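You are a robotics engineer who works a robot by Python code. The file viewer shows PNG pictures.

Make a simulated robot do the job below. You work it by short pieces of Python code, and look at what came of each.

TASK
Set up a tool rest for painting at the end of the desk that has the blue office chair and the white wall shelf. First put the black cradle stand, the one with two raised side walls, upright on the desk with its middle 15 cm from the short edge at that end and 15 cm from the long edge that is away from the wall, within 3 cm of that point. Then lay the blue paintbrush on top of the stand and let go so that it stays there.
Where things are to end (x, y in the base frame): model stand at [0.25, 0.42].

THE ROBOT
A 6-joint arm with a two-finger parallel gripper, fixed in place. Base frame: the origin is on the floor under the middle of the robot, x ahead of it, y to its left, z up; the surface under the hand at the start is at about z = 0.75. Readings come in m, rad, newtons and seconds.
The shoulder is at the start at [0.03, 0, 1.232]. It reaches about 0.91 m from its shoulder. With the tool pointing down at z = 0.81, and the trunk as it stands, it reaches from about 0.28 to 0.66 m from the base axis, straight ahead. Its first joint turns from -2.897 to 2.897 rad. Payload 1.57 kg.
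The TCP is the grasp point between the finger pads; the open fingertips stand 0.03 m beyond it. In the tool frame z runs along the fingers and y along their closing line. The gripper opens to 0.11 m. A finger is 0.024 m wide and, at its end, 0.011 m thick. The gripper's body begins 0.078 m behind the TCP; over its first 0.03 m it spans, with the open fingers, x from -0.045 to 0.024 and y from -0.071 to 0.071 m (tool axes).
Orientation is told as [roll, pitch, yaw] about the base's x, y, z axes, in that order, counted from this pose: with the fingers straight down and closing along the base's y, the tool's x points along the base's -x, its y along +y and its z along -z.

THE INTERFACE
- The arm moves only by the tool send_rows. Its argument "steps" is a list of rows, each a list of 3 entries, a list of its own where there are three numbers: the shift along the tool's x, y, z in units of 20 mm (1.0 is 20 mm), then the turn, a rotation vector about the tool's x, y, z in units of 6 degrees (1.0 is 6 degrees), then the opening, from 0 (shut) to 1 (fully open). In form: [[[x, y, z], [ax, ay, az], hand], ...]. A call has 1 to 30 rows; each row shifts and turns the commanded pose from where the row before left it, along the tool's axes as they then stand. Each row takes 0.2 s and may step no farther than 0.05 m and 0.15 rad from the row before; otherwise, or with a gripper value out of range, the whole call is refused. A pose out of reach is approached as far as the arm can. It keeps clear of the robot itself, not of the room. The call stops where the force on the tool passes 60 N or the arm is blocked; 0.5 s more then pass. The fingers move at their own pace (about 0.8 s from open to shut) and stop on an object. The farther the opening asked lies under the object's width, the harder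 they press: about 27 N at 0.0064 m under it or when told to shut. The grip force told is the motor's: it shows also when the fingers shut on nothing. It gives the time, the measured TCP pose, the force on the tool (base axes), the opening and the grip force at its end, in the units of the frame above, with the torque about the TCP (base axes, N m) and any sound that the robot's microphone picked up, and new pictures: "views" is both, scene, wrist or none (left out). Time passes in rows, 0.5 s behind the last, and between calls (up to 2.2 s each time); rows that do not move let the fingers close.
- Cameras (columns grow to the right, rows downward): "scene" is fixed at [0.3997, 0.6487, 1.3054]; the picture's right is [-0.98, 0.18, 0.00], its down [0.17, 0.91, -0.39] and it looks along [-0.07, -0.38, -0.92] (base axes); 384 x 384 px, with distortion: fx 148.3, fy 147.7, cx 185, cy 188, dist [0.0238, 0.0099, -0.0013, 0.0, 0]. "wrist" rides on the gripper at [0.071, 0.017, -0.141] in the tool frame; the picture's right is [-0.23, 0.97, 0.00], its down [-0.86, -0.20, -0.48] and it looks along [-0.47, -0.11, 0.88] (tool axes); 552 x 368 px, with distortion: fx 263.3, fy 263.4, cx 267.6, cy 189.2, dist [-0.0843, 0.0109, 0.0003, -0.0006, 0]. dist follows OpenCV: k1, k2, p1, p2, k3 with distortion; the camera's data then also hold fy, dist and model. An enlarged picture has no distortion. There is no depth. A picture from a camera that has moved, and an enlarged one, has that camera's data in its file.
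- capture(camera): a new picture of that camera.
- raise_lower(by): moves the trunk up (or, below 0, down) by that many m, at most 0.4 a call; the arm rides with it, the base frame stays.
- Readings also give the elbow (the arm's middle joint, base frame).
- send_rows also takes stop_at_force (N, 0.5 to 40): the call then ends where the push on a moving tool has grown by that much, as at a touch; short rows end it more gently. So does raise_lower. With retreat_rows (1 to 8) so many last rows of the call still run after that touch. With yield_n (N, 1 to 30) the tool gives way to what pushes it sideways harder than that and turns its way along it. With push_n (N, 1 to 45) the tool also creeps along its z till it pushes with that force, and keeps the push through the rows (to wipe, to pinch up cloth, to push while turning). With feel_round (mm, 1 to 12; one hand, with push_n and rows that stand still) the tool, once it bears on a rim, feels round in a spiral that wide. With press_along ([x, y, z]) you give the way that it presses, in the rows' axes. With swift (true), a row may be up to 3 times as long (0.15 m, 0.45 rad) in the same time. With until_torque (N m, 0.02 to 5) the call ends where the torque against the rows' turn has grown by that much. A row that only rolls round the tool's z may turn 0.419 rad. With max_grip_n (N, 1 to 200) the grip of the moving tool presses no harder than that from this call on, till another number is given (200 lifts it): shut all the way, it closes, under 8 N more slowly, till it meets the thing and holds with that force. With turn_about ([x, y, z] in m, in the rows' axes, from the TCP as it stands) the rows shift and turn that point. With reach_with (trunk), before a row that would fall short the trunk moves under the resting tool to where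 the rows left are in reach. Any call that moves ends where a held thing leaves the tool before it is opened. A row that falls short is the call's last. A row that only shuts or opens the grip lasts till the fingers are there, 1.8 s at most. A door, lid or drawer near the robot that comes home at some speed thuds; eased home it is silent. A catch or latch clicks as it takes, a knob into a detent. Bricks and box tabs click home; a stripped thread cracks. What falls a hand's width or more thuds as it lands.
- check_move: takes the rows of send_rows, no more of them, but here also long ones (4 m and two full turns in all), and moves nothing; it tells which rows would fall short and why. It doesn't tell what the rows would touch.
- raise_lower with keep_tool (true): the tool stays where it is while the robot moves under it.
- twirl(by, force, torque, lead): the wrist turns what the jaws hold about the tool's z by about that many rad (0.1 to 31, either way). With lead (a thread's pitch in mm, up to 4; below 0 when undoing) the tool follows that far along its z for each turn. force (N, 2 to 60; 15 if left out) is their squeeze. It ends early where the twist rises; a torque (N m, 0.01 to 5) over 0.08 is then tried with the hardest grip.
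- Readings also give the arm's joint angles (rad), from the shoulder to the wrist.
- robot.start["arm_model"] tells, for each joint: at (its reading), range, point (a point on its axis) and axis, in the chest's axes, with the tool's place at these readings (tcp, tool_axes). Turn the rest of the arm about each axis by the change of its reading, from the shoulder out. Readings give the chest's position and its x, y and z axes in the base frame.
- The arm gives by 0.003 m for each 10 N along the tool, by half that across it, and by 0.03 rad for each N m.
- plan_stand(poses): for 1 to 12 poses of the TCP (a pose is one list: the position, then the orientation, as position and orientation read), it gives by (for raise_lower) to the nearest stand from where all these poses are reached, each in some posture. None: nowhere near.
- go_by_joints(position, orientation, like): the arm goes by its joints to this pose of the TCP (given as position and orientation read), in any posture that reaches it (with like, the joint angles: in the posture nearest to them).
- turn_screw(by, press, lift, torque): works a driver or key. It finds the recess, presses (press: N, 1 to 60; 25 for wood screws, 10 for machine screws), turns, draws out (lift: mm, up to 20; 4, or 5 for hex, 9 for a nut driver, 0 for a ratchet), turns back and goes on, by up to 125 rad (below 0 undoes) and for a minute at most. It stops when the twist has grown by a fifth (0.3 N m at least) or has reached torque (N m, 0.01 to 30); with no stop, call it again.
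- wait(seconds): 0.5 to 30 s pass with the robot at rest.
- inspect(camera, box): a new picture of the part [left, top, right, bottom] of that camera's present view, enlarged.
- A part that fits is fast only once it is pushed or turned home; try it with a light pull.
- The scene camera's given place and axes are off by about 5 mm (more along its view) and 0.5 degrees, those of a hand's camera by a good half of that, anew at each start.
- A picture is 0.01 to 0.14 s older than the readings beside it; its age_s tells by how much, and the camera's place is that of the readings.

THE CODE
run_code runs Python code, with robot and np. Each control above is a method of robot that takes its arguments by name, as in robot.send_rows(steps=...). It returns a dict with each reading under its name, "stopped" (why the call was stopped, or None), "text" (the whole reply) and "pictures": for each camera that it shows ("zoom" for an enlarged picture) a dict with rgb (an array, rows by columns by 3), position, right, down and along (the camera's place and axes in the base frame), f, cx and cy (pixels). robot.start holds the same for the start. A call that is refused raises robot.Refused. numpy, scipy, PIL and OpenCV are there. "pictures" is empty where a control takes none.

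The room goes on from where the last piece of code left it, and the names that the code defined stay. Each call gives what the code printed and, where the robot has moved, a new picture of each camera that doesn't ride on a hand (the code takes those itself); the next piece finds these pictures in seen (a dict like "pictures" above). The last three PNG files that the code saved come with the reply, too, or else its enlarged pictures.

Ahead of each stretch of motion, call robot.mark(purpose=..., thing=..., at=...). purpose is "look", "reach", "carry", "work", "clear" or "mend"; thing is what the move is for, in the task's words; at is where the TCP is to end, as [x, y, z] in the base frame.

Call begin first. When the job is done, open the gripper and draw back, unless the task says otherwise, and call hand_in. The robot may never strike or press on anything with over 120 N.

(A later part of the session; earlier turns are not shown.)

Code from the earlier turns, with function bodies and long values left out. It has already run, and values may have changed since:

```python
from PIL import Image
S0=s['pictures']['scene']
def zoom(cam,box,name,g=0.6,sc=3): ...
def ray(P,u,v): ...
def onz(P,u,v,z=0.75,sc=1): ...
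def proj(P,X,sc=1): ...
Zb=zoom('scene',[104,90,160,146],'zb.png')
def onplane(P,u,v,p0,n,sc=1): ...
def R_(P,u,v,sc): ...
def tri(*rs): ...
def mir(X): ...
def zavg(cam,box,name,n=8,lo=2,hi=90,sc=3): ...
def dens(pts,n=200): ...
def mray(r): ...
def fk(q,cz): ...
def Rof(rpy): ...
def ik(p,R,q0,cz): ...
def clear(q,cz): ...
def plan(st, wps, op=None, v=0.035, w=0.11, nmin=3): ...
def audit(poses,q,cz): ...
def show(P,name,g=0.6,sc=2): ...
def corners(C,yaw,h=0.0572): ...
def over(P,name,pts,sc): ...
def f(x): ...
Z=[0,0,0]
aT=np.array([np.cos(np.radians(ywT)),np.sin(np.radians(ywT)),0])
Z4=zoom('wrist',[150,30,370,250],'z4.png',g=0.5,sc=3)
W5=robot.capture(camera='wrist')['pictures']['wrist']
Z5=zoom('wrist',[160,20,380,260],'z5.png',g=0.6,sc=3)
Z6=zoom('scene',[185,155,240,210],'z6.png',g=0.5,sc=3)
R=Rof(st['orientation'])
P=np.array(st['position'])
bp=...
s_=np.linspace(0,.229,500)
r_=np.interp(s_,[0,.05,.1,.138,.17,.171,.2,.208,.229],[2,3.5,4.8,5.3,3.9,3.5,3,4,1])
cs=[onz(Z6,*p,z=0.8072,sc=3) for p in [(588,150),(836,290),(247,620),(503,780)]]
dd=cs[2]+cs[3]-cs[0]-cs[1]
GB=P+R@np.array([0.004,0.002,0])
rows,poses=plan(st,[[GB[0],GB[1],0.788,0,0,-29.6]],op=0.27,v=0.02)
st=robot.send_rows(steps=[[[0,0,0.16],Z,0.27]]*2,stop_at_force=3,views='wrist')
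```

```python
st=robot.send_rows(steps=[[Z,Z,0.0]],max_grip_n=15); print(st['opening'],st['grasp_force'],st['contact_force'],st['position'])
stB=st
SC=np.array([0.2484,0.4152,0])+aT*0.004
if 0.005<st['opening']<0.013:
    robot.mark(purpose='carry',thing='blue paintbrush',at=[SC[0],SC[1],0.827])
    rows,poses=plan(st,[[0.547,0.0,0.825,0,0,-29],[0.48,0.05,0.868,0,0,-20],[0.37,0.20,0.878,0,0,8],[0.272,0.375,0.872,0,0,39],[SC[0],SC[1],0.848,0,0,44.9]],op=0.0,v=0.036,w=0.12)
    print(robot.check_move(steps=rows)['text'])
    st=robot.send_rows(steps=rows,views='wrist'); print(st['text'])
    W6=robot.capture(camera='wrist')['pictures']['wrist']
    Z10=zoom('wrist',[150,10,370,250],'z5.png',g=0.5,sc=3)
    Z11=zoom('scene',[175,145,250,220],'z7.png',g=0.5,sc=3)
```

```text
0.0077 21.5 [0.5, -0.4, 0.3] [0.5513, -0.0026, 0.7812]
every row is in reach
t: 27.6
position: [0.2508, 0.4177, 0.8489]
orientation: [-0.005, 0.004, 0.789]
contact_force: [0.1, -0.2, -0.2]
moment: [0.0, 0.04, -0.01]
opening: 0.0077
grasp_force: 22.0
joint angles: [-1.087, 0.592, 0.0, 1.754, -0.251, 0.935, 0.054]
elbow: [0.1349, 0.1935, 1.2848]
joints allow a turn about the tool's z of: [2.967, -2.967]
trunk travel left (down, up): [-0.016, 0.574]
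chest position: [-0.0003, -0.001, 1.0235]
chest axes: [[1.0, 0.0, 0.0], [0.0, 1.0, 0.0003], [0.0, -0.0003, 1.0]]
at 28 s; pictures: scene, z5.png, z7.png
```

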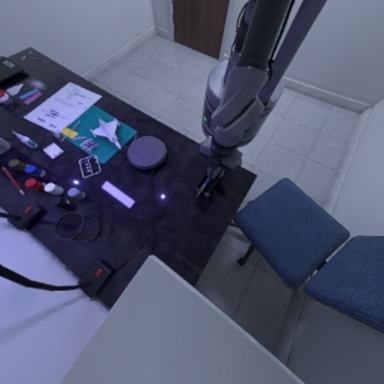

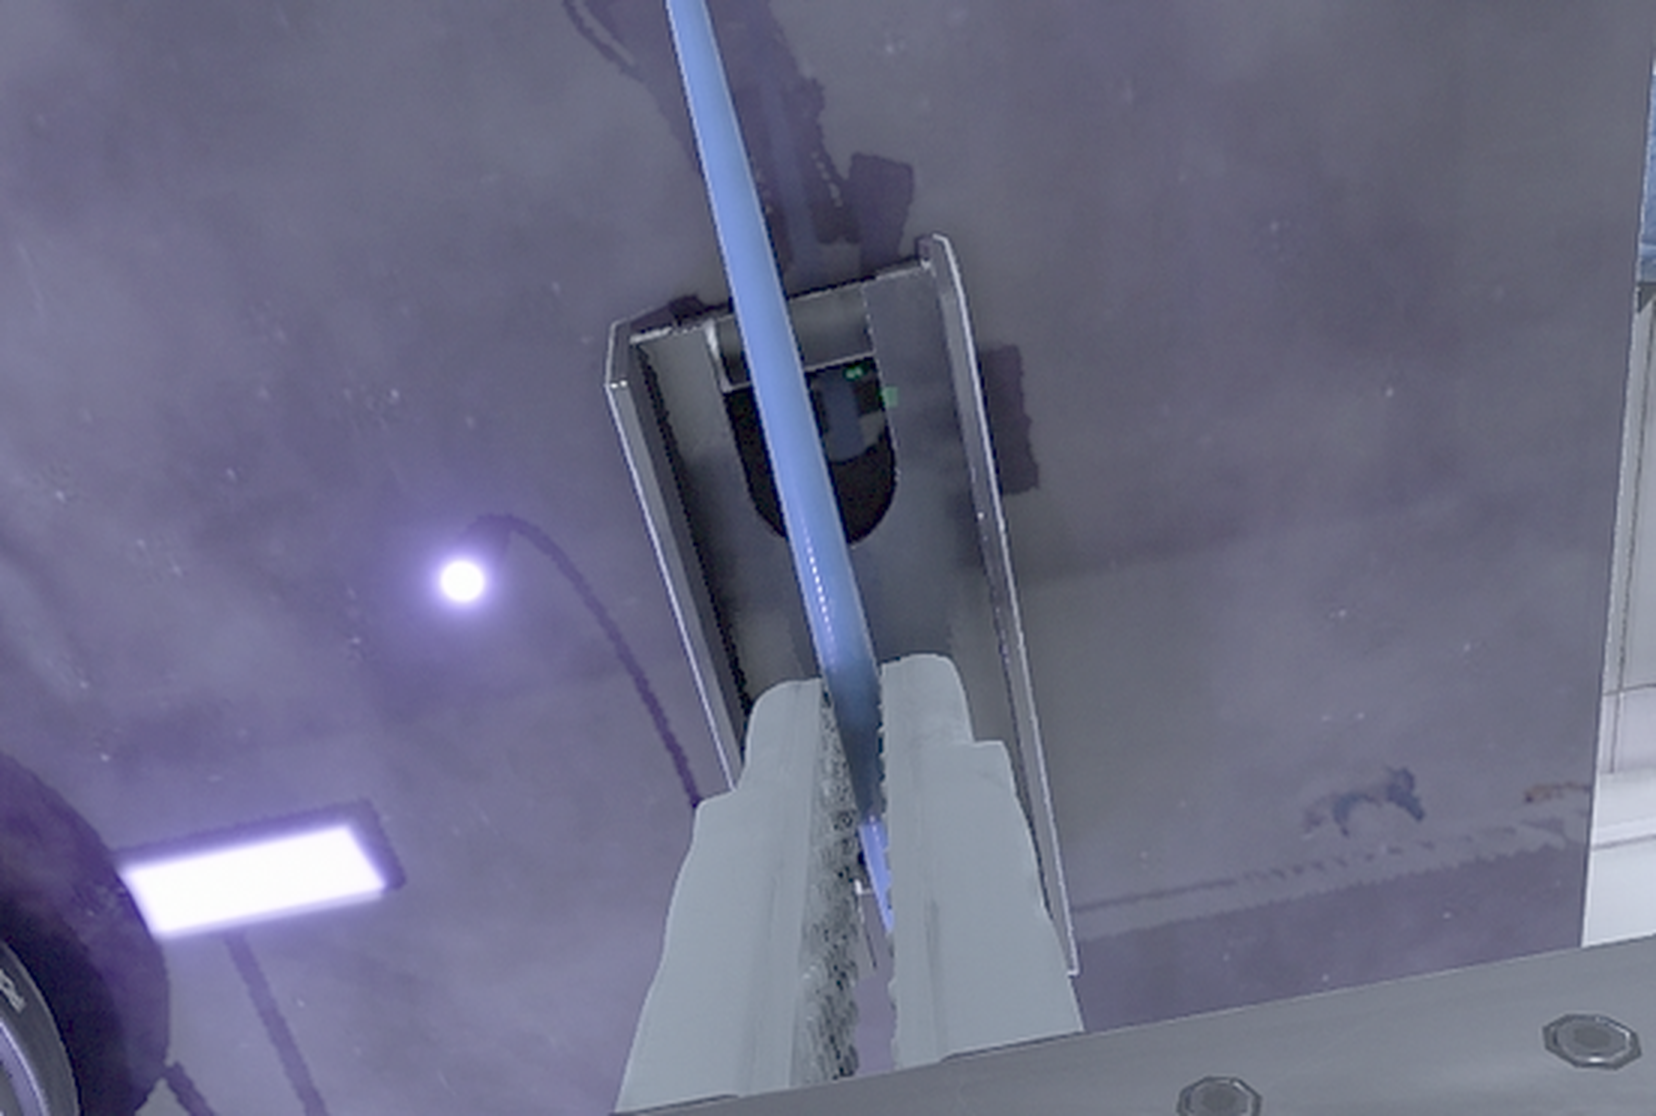

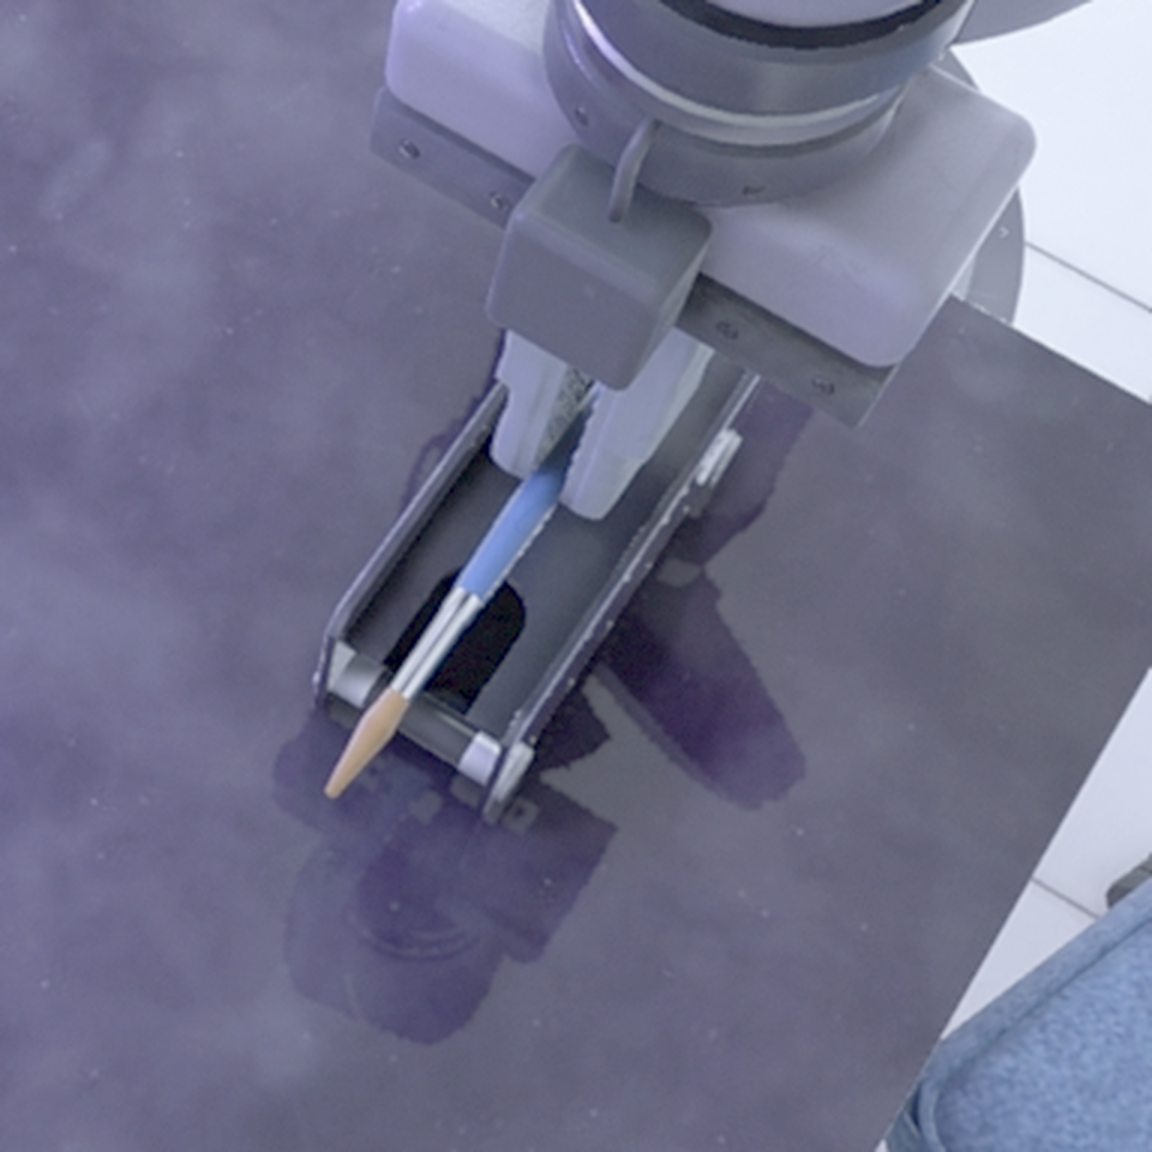

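```python
R=Rof(st['orientation']);P=np.array(st['position'])
for z in (0.805,0.808):
    cs=[R.T@(onz(Z10,*p,z=z,sc=3)-P) for p in [(606,386),(962,293),(1078,972)]];print(z,np.array(cs),np.linalg.norm(cs[0]-cs[1]))
print(tri(R_(Z10,606,386,3),R_(Z4,464,493,3)),tri(R_(Z10,706,327,3),R_(Z4,610,358,3)),tri(R_(Z10,863,287,3),R_(Z4,867,293,3)))
for p in [(822,678),(880,665)]:
    print('tip',R.T@(onplane(Z10,*p,P+R[:,2]*0.03,R[:,2],3)-P))
```

```text
0.805 [[ 0.0573 -0.0246  0.0443]
 [ 0.0575  0.0289  0.044 ]
 [-0.0624  0.0281  0.0435]] 0.05353194965769794
0.808 [[ 0.0575 -0.0239  0.0413]
 [ 0.0577  0.0287  0.041 ]
 [-0.0602  0.0279  0.0405]] 0.05265676791942497
(array([0.2285, 0.3586, 0.8037]), [0.0007, 0.0007]) (array([0.2154, 0.3664, 0.7912]), [0.001, 0.001]) (array([0.1978, 0.3844, 0.79  ]), [0.0007, 0.0007])
tip [ 0.0109 -0.0031  0.03  ]
tip [0.0109 0.0061 0.03  ]
at 28 s; pictures: none, as the robot has not moved
```

```python
robot.mark(purpose='carry',thing='blue paintbrush',at=[0.251,0.419,0.825])
steps=[[[-0.025,0.015,0.25],Z,0.0]]*2+[[[0,0,x/20],Z,0.0] for x in (4,3,2,2,1.5,1.5,1.5,1.5,1.5,1.5)]
st=robot.send_rows(steps=steps,stop_at_force=2.5,views='wrist'); print(st['text'])
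Z12=zoom('wrist',[150,10,370,250],'z5.png',g=0.5,sc=2)
Z13=zoom('scene',[175,145,250,220],'z7.png',g=0.5,sc=3)
```

```text
t: 30.2
position: [0.2515, 0.4189, 0.8251]
orientation: [-0.002, 0.006, 0.788]
contact_force: [-0.9, 0.3, 0.2]
moment: [-0.05, 0.02, 0.0]
opening: 0.0077
grasp_force: 21.7
joint angles: [-1.086, 0.639, 0.0, 1.759, -0.23, 0.873, 0.072]
elbow: [0.1389, 0.2061, 1.2774]
joints allow a turn about the tool's z of: [2.793, -2.967]
trunk travel left (down, up): [-0.016, 0.574]
chest position: [-0.0003, -0.0008, 1.0235]
chest axes: [[1.0, 0.0, 0.0], [0.0, 1.0, 0.0], [0.0, 0.0, 1.0]]
stopped in row 11: the force on the tool changed by as much as was asked; the commanded pose now lies on the row's line, as far along as the tool got
at 30 s; pictures: scene, z5.png, z7.png
```

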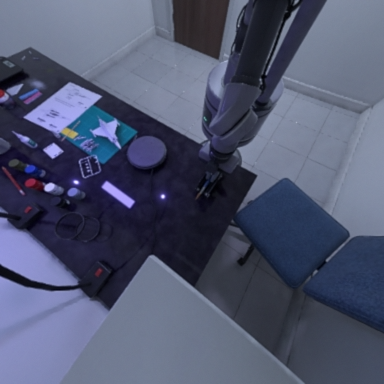

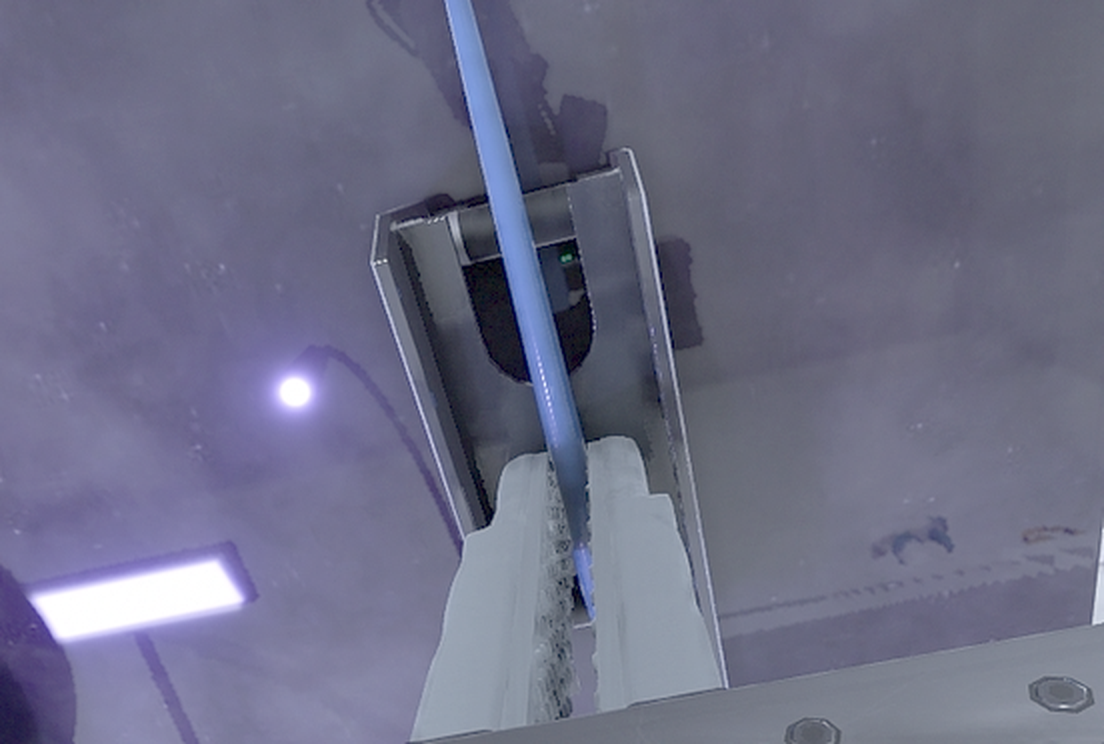

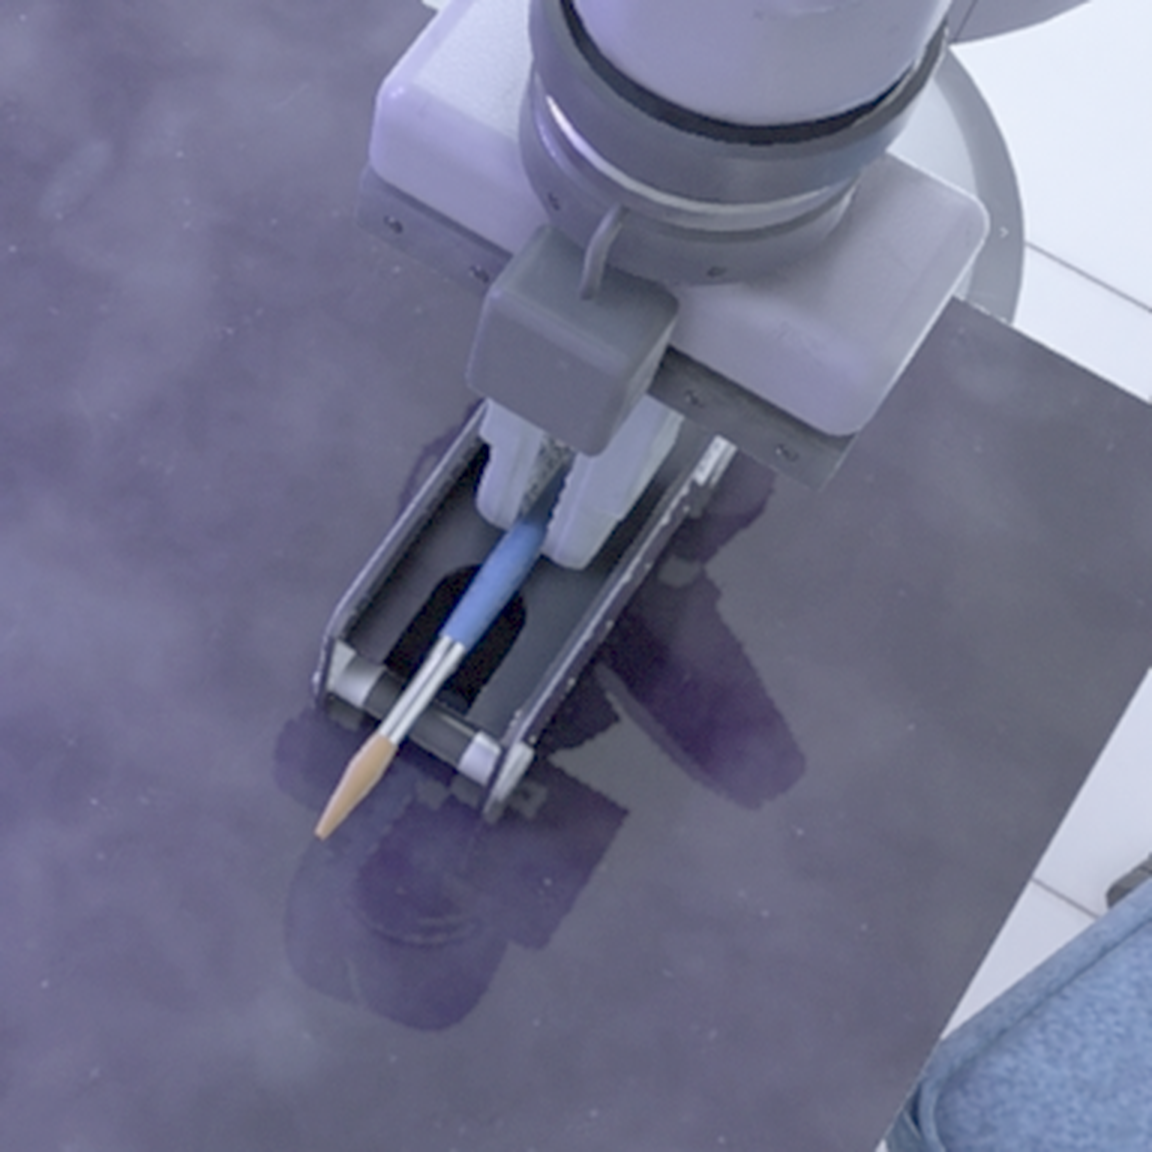

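```python
robot.mark(purpose='clear',thing='blue paintbrush',at=[0.2515,0.419,0.95])
st=robot.send_rows(steps=[[Z,Z,0.155]],views='wrist'); print(st['text'])
Z12=zoom('wrist',[150,10,370,250],'z5.png',g=0.5,sc=2)
Z13=zoom('scene',[175,145,250,220],'z7.png',g=0.5,sc=3)
```

```text
t: 30.7
position: [0.2515, 0.419, 0.8251]
orientation: [-0.002, 0.006, 0.788]
contact_force: [0.1, -0.1, -0.6]
mean force: [0.09, -0.1, 0.2]
moment: [0.03, 0.03, -0.01]
opening: 0.0164
grasp_force: 0.0
joint angles: [-1.086, 0.639, 0.0, 1.759, -0.23, 0.873, 0.072]
elbow: [0.1389, 0.2061, 1.2774]
joints allow a turn about the tool's z of: [2.793, -2.967]
trunk travel left (down, up): [-0.016, 0.574]
chest position: [-0.0003, -0.0008, 1.0235]
chest axes: [[1.0, 0.0, 0.0], [0.0, 1.0, 0.0], [0.0, 0.0, 1.0]]
at 31 s; pictures: scene, z5.png, z7.png
```

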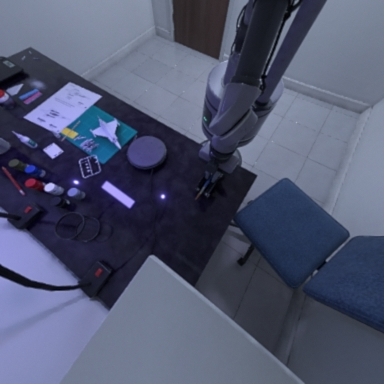

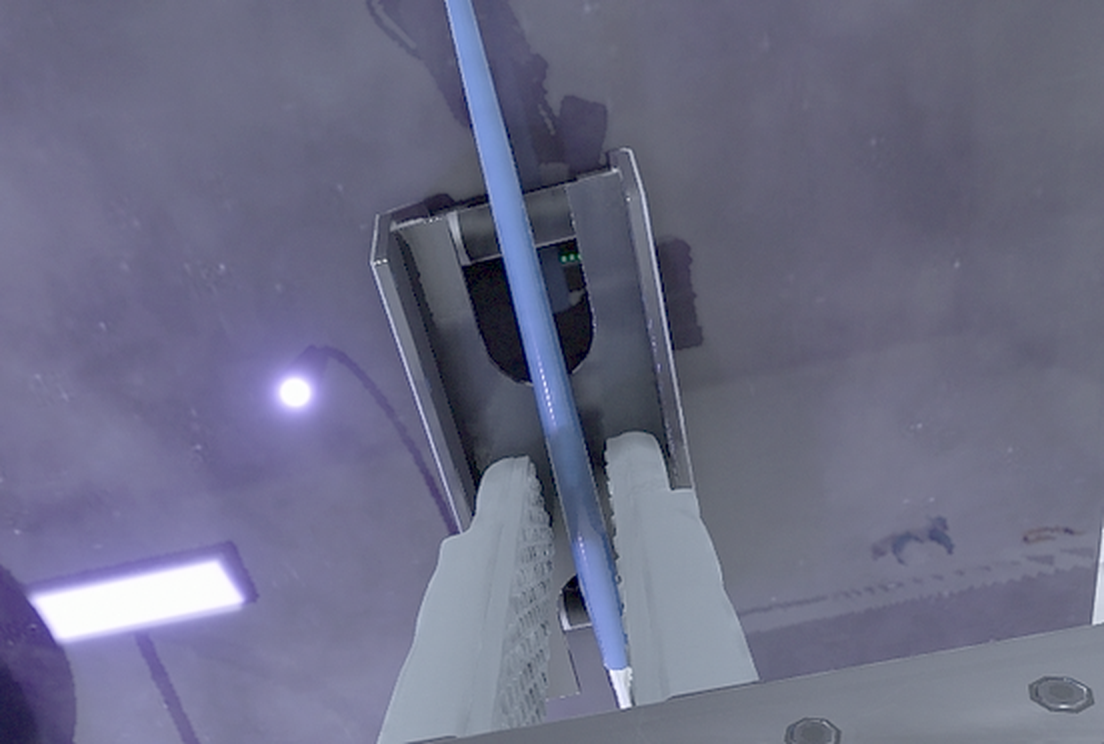

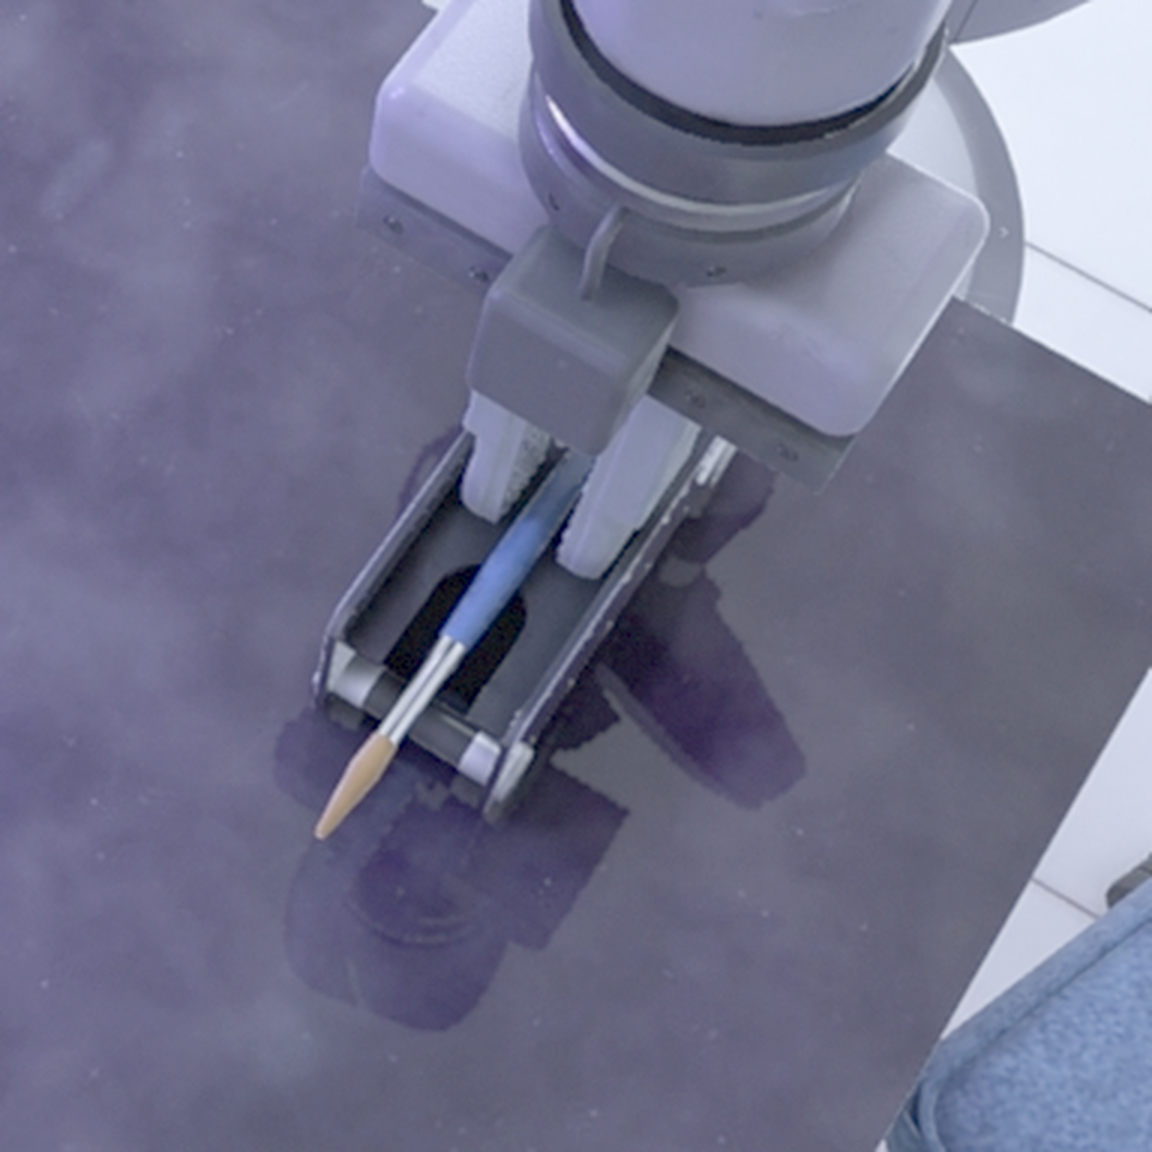

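```python
robot.mark(purpose='clear',thing='blue paintbrush',at=[0.2515,0.419,0.975])
steps=[[[0,0,-x/20],Z,o] for x,o in ((6,.155),(12,.155),(20,.155),(28,.155),(30,1),(26,1),(18,1),(10,1))]
st=robot.send_rows(steps=steps,views='wrist'); print(st['text'])
Za1=zoom('scene',[175,145,250,220],'z7.png',g=0.5,sc=3)
W9=robot.capture(camera='wrist')['pictures']['wrist'];show(W9,'w.png')
```

```text
t: 32.7
position: [0.2521, 0.4183, 0.975]
orientation: [-0.002, 0.006, 0.788]
contact_force: [-0.4, -0.2, 0.3]
moment: [0.03, 0.01, 0.0]
opening: 0.11
grasp_force: 0.1
joint angles: [-1.084, 0.419, 0.0, 1.599, -0.375, 1.333, -0.08]
elbow: [0.1114, 0.1562, 1.3205]
joints allow a turn about the tool's z of: [2.967, -2.793]
trunk travel left (down, up): [-0.016, 0.574]
chest position: [-0.0002, -0.0007, 1.0235]
chest axes: [[1.0, 0.0, -0.0001], [0.0, 1.0, -0.0001], [0.0001, 0.0001, 1.0]]
at 33 s; pictures: scene, z7.png, w.png
```

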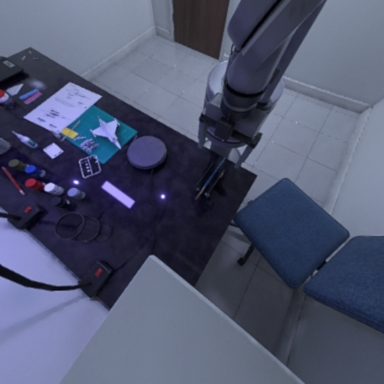

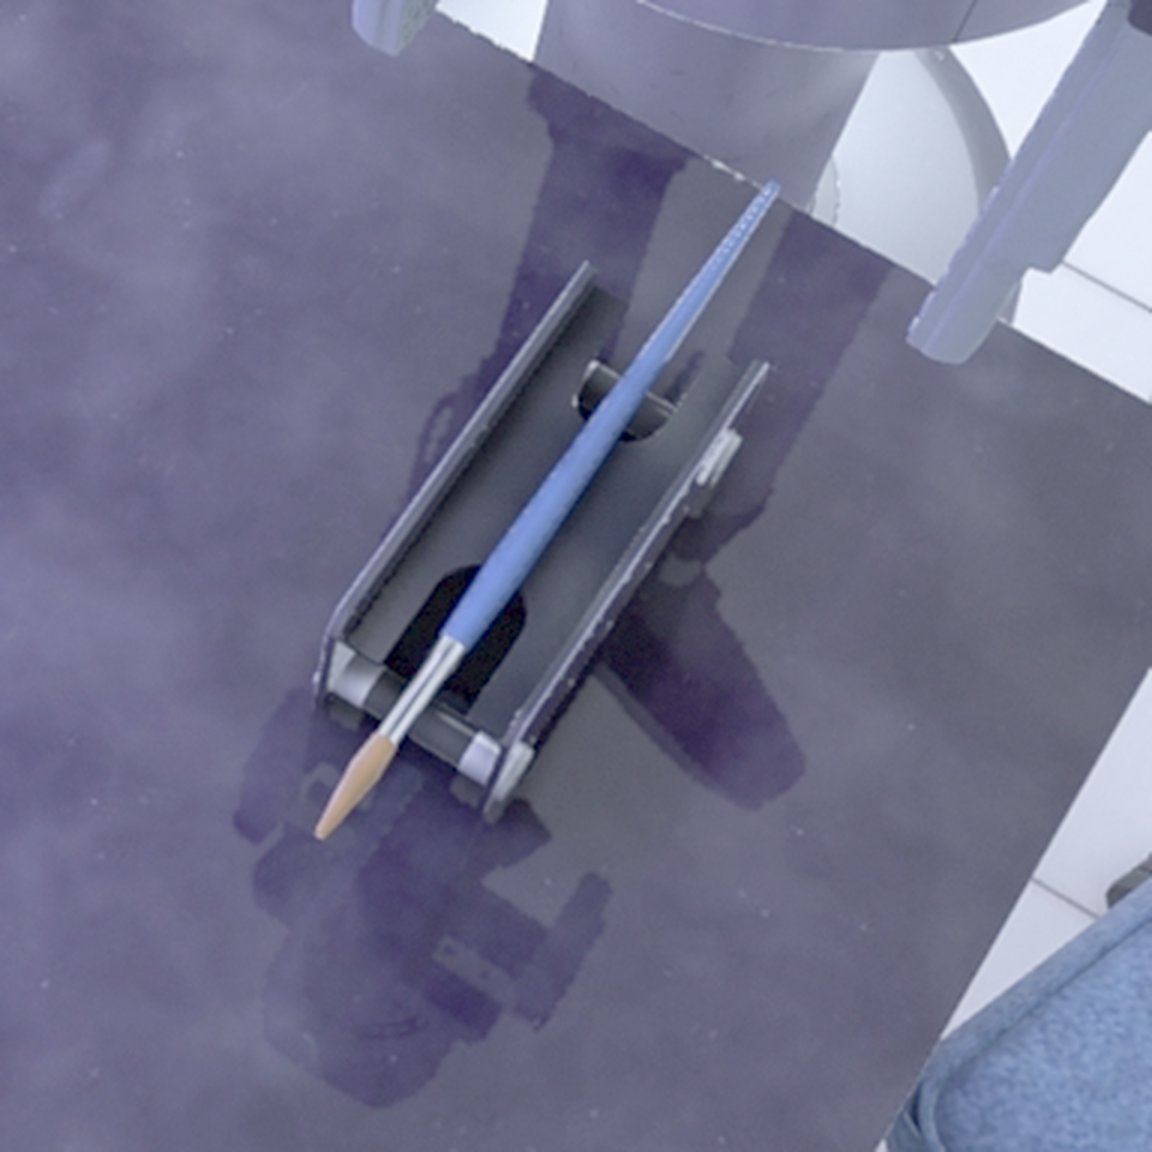

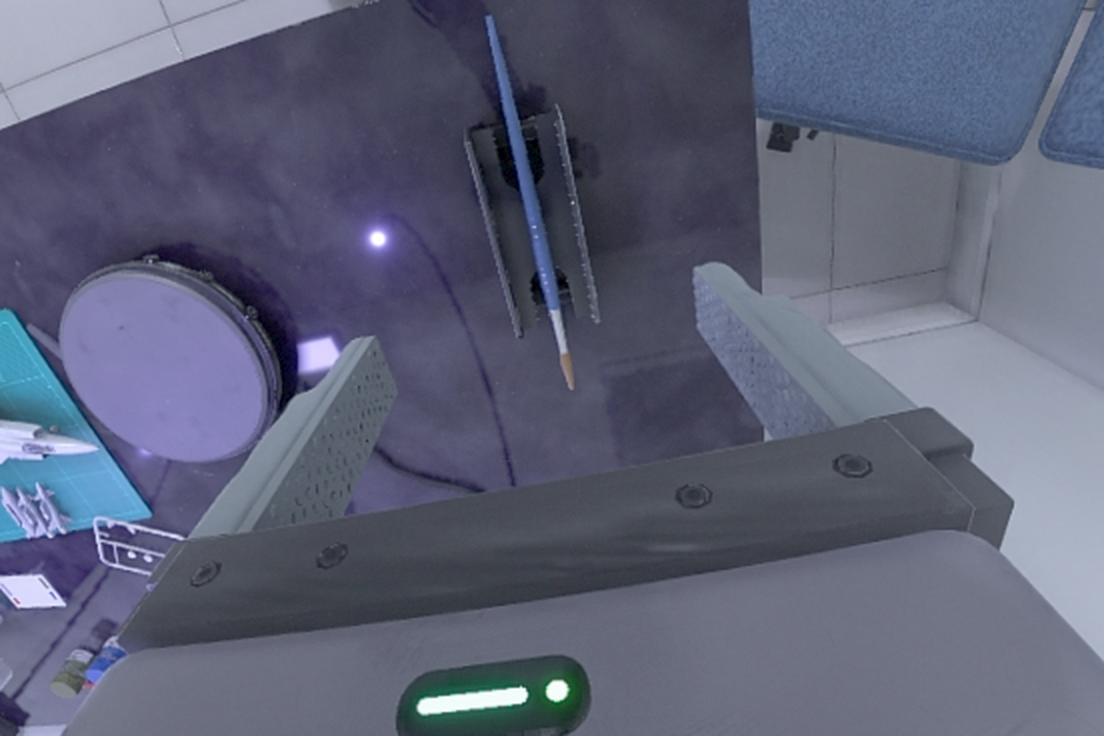

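```python
M=np.mean([onz(W9,*p,z=0.807,sc=2) for p in [(464,137),(561,113),(519,337),(599,322)]],0);print(M)
for e in [[(0,129),(330,14)],[(752,100),(762,290)]]:
    p,q=[onz(W9,*x,sc=2) for x in e];u=(q-p)/np.linalg.norm(q-p);print(abs(np.cross(u,M-p)[2]))
S9=robot.capture(camera='scene')['pictures']['scene']
Image.fromarray(np.hstack([S0['rgb'][30:320,:260],S9['rgb'][30:320,:260]])).resize((1560,870),Image.LANCZOS).save('cmp.png')
```

```text
[0.2504 0.4192 0.807 ]
0.14528064234476046
0.1489212458939828
at 33 s; pictures: cmp.png
```

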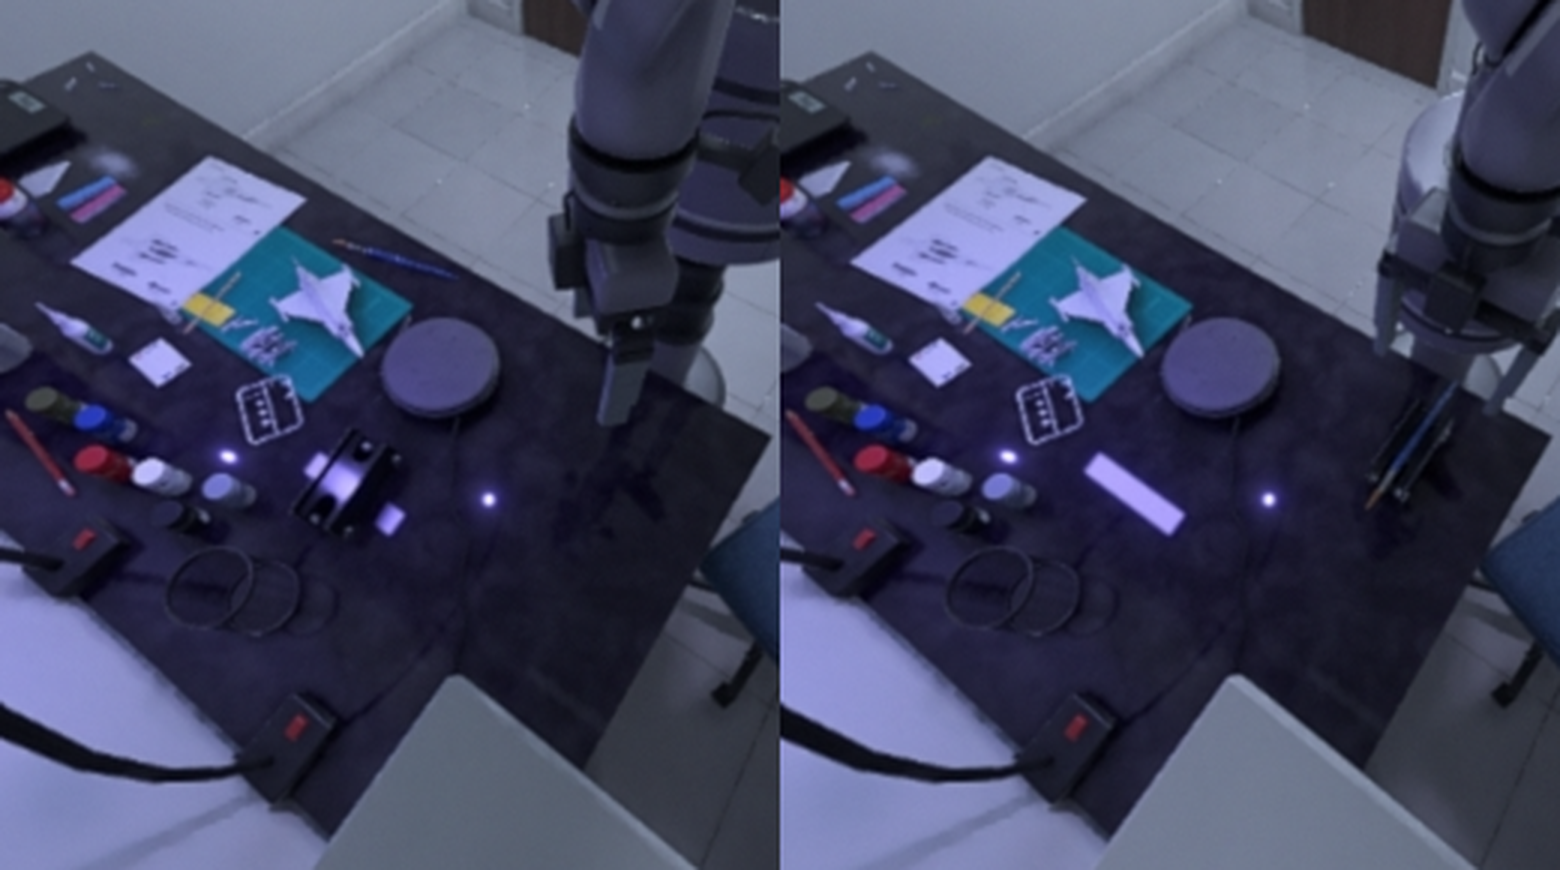

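Request:
hand_in()

```text
Handed in.
```

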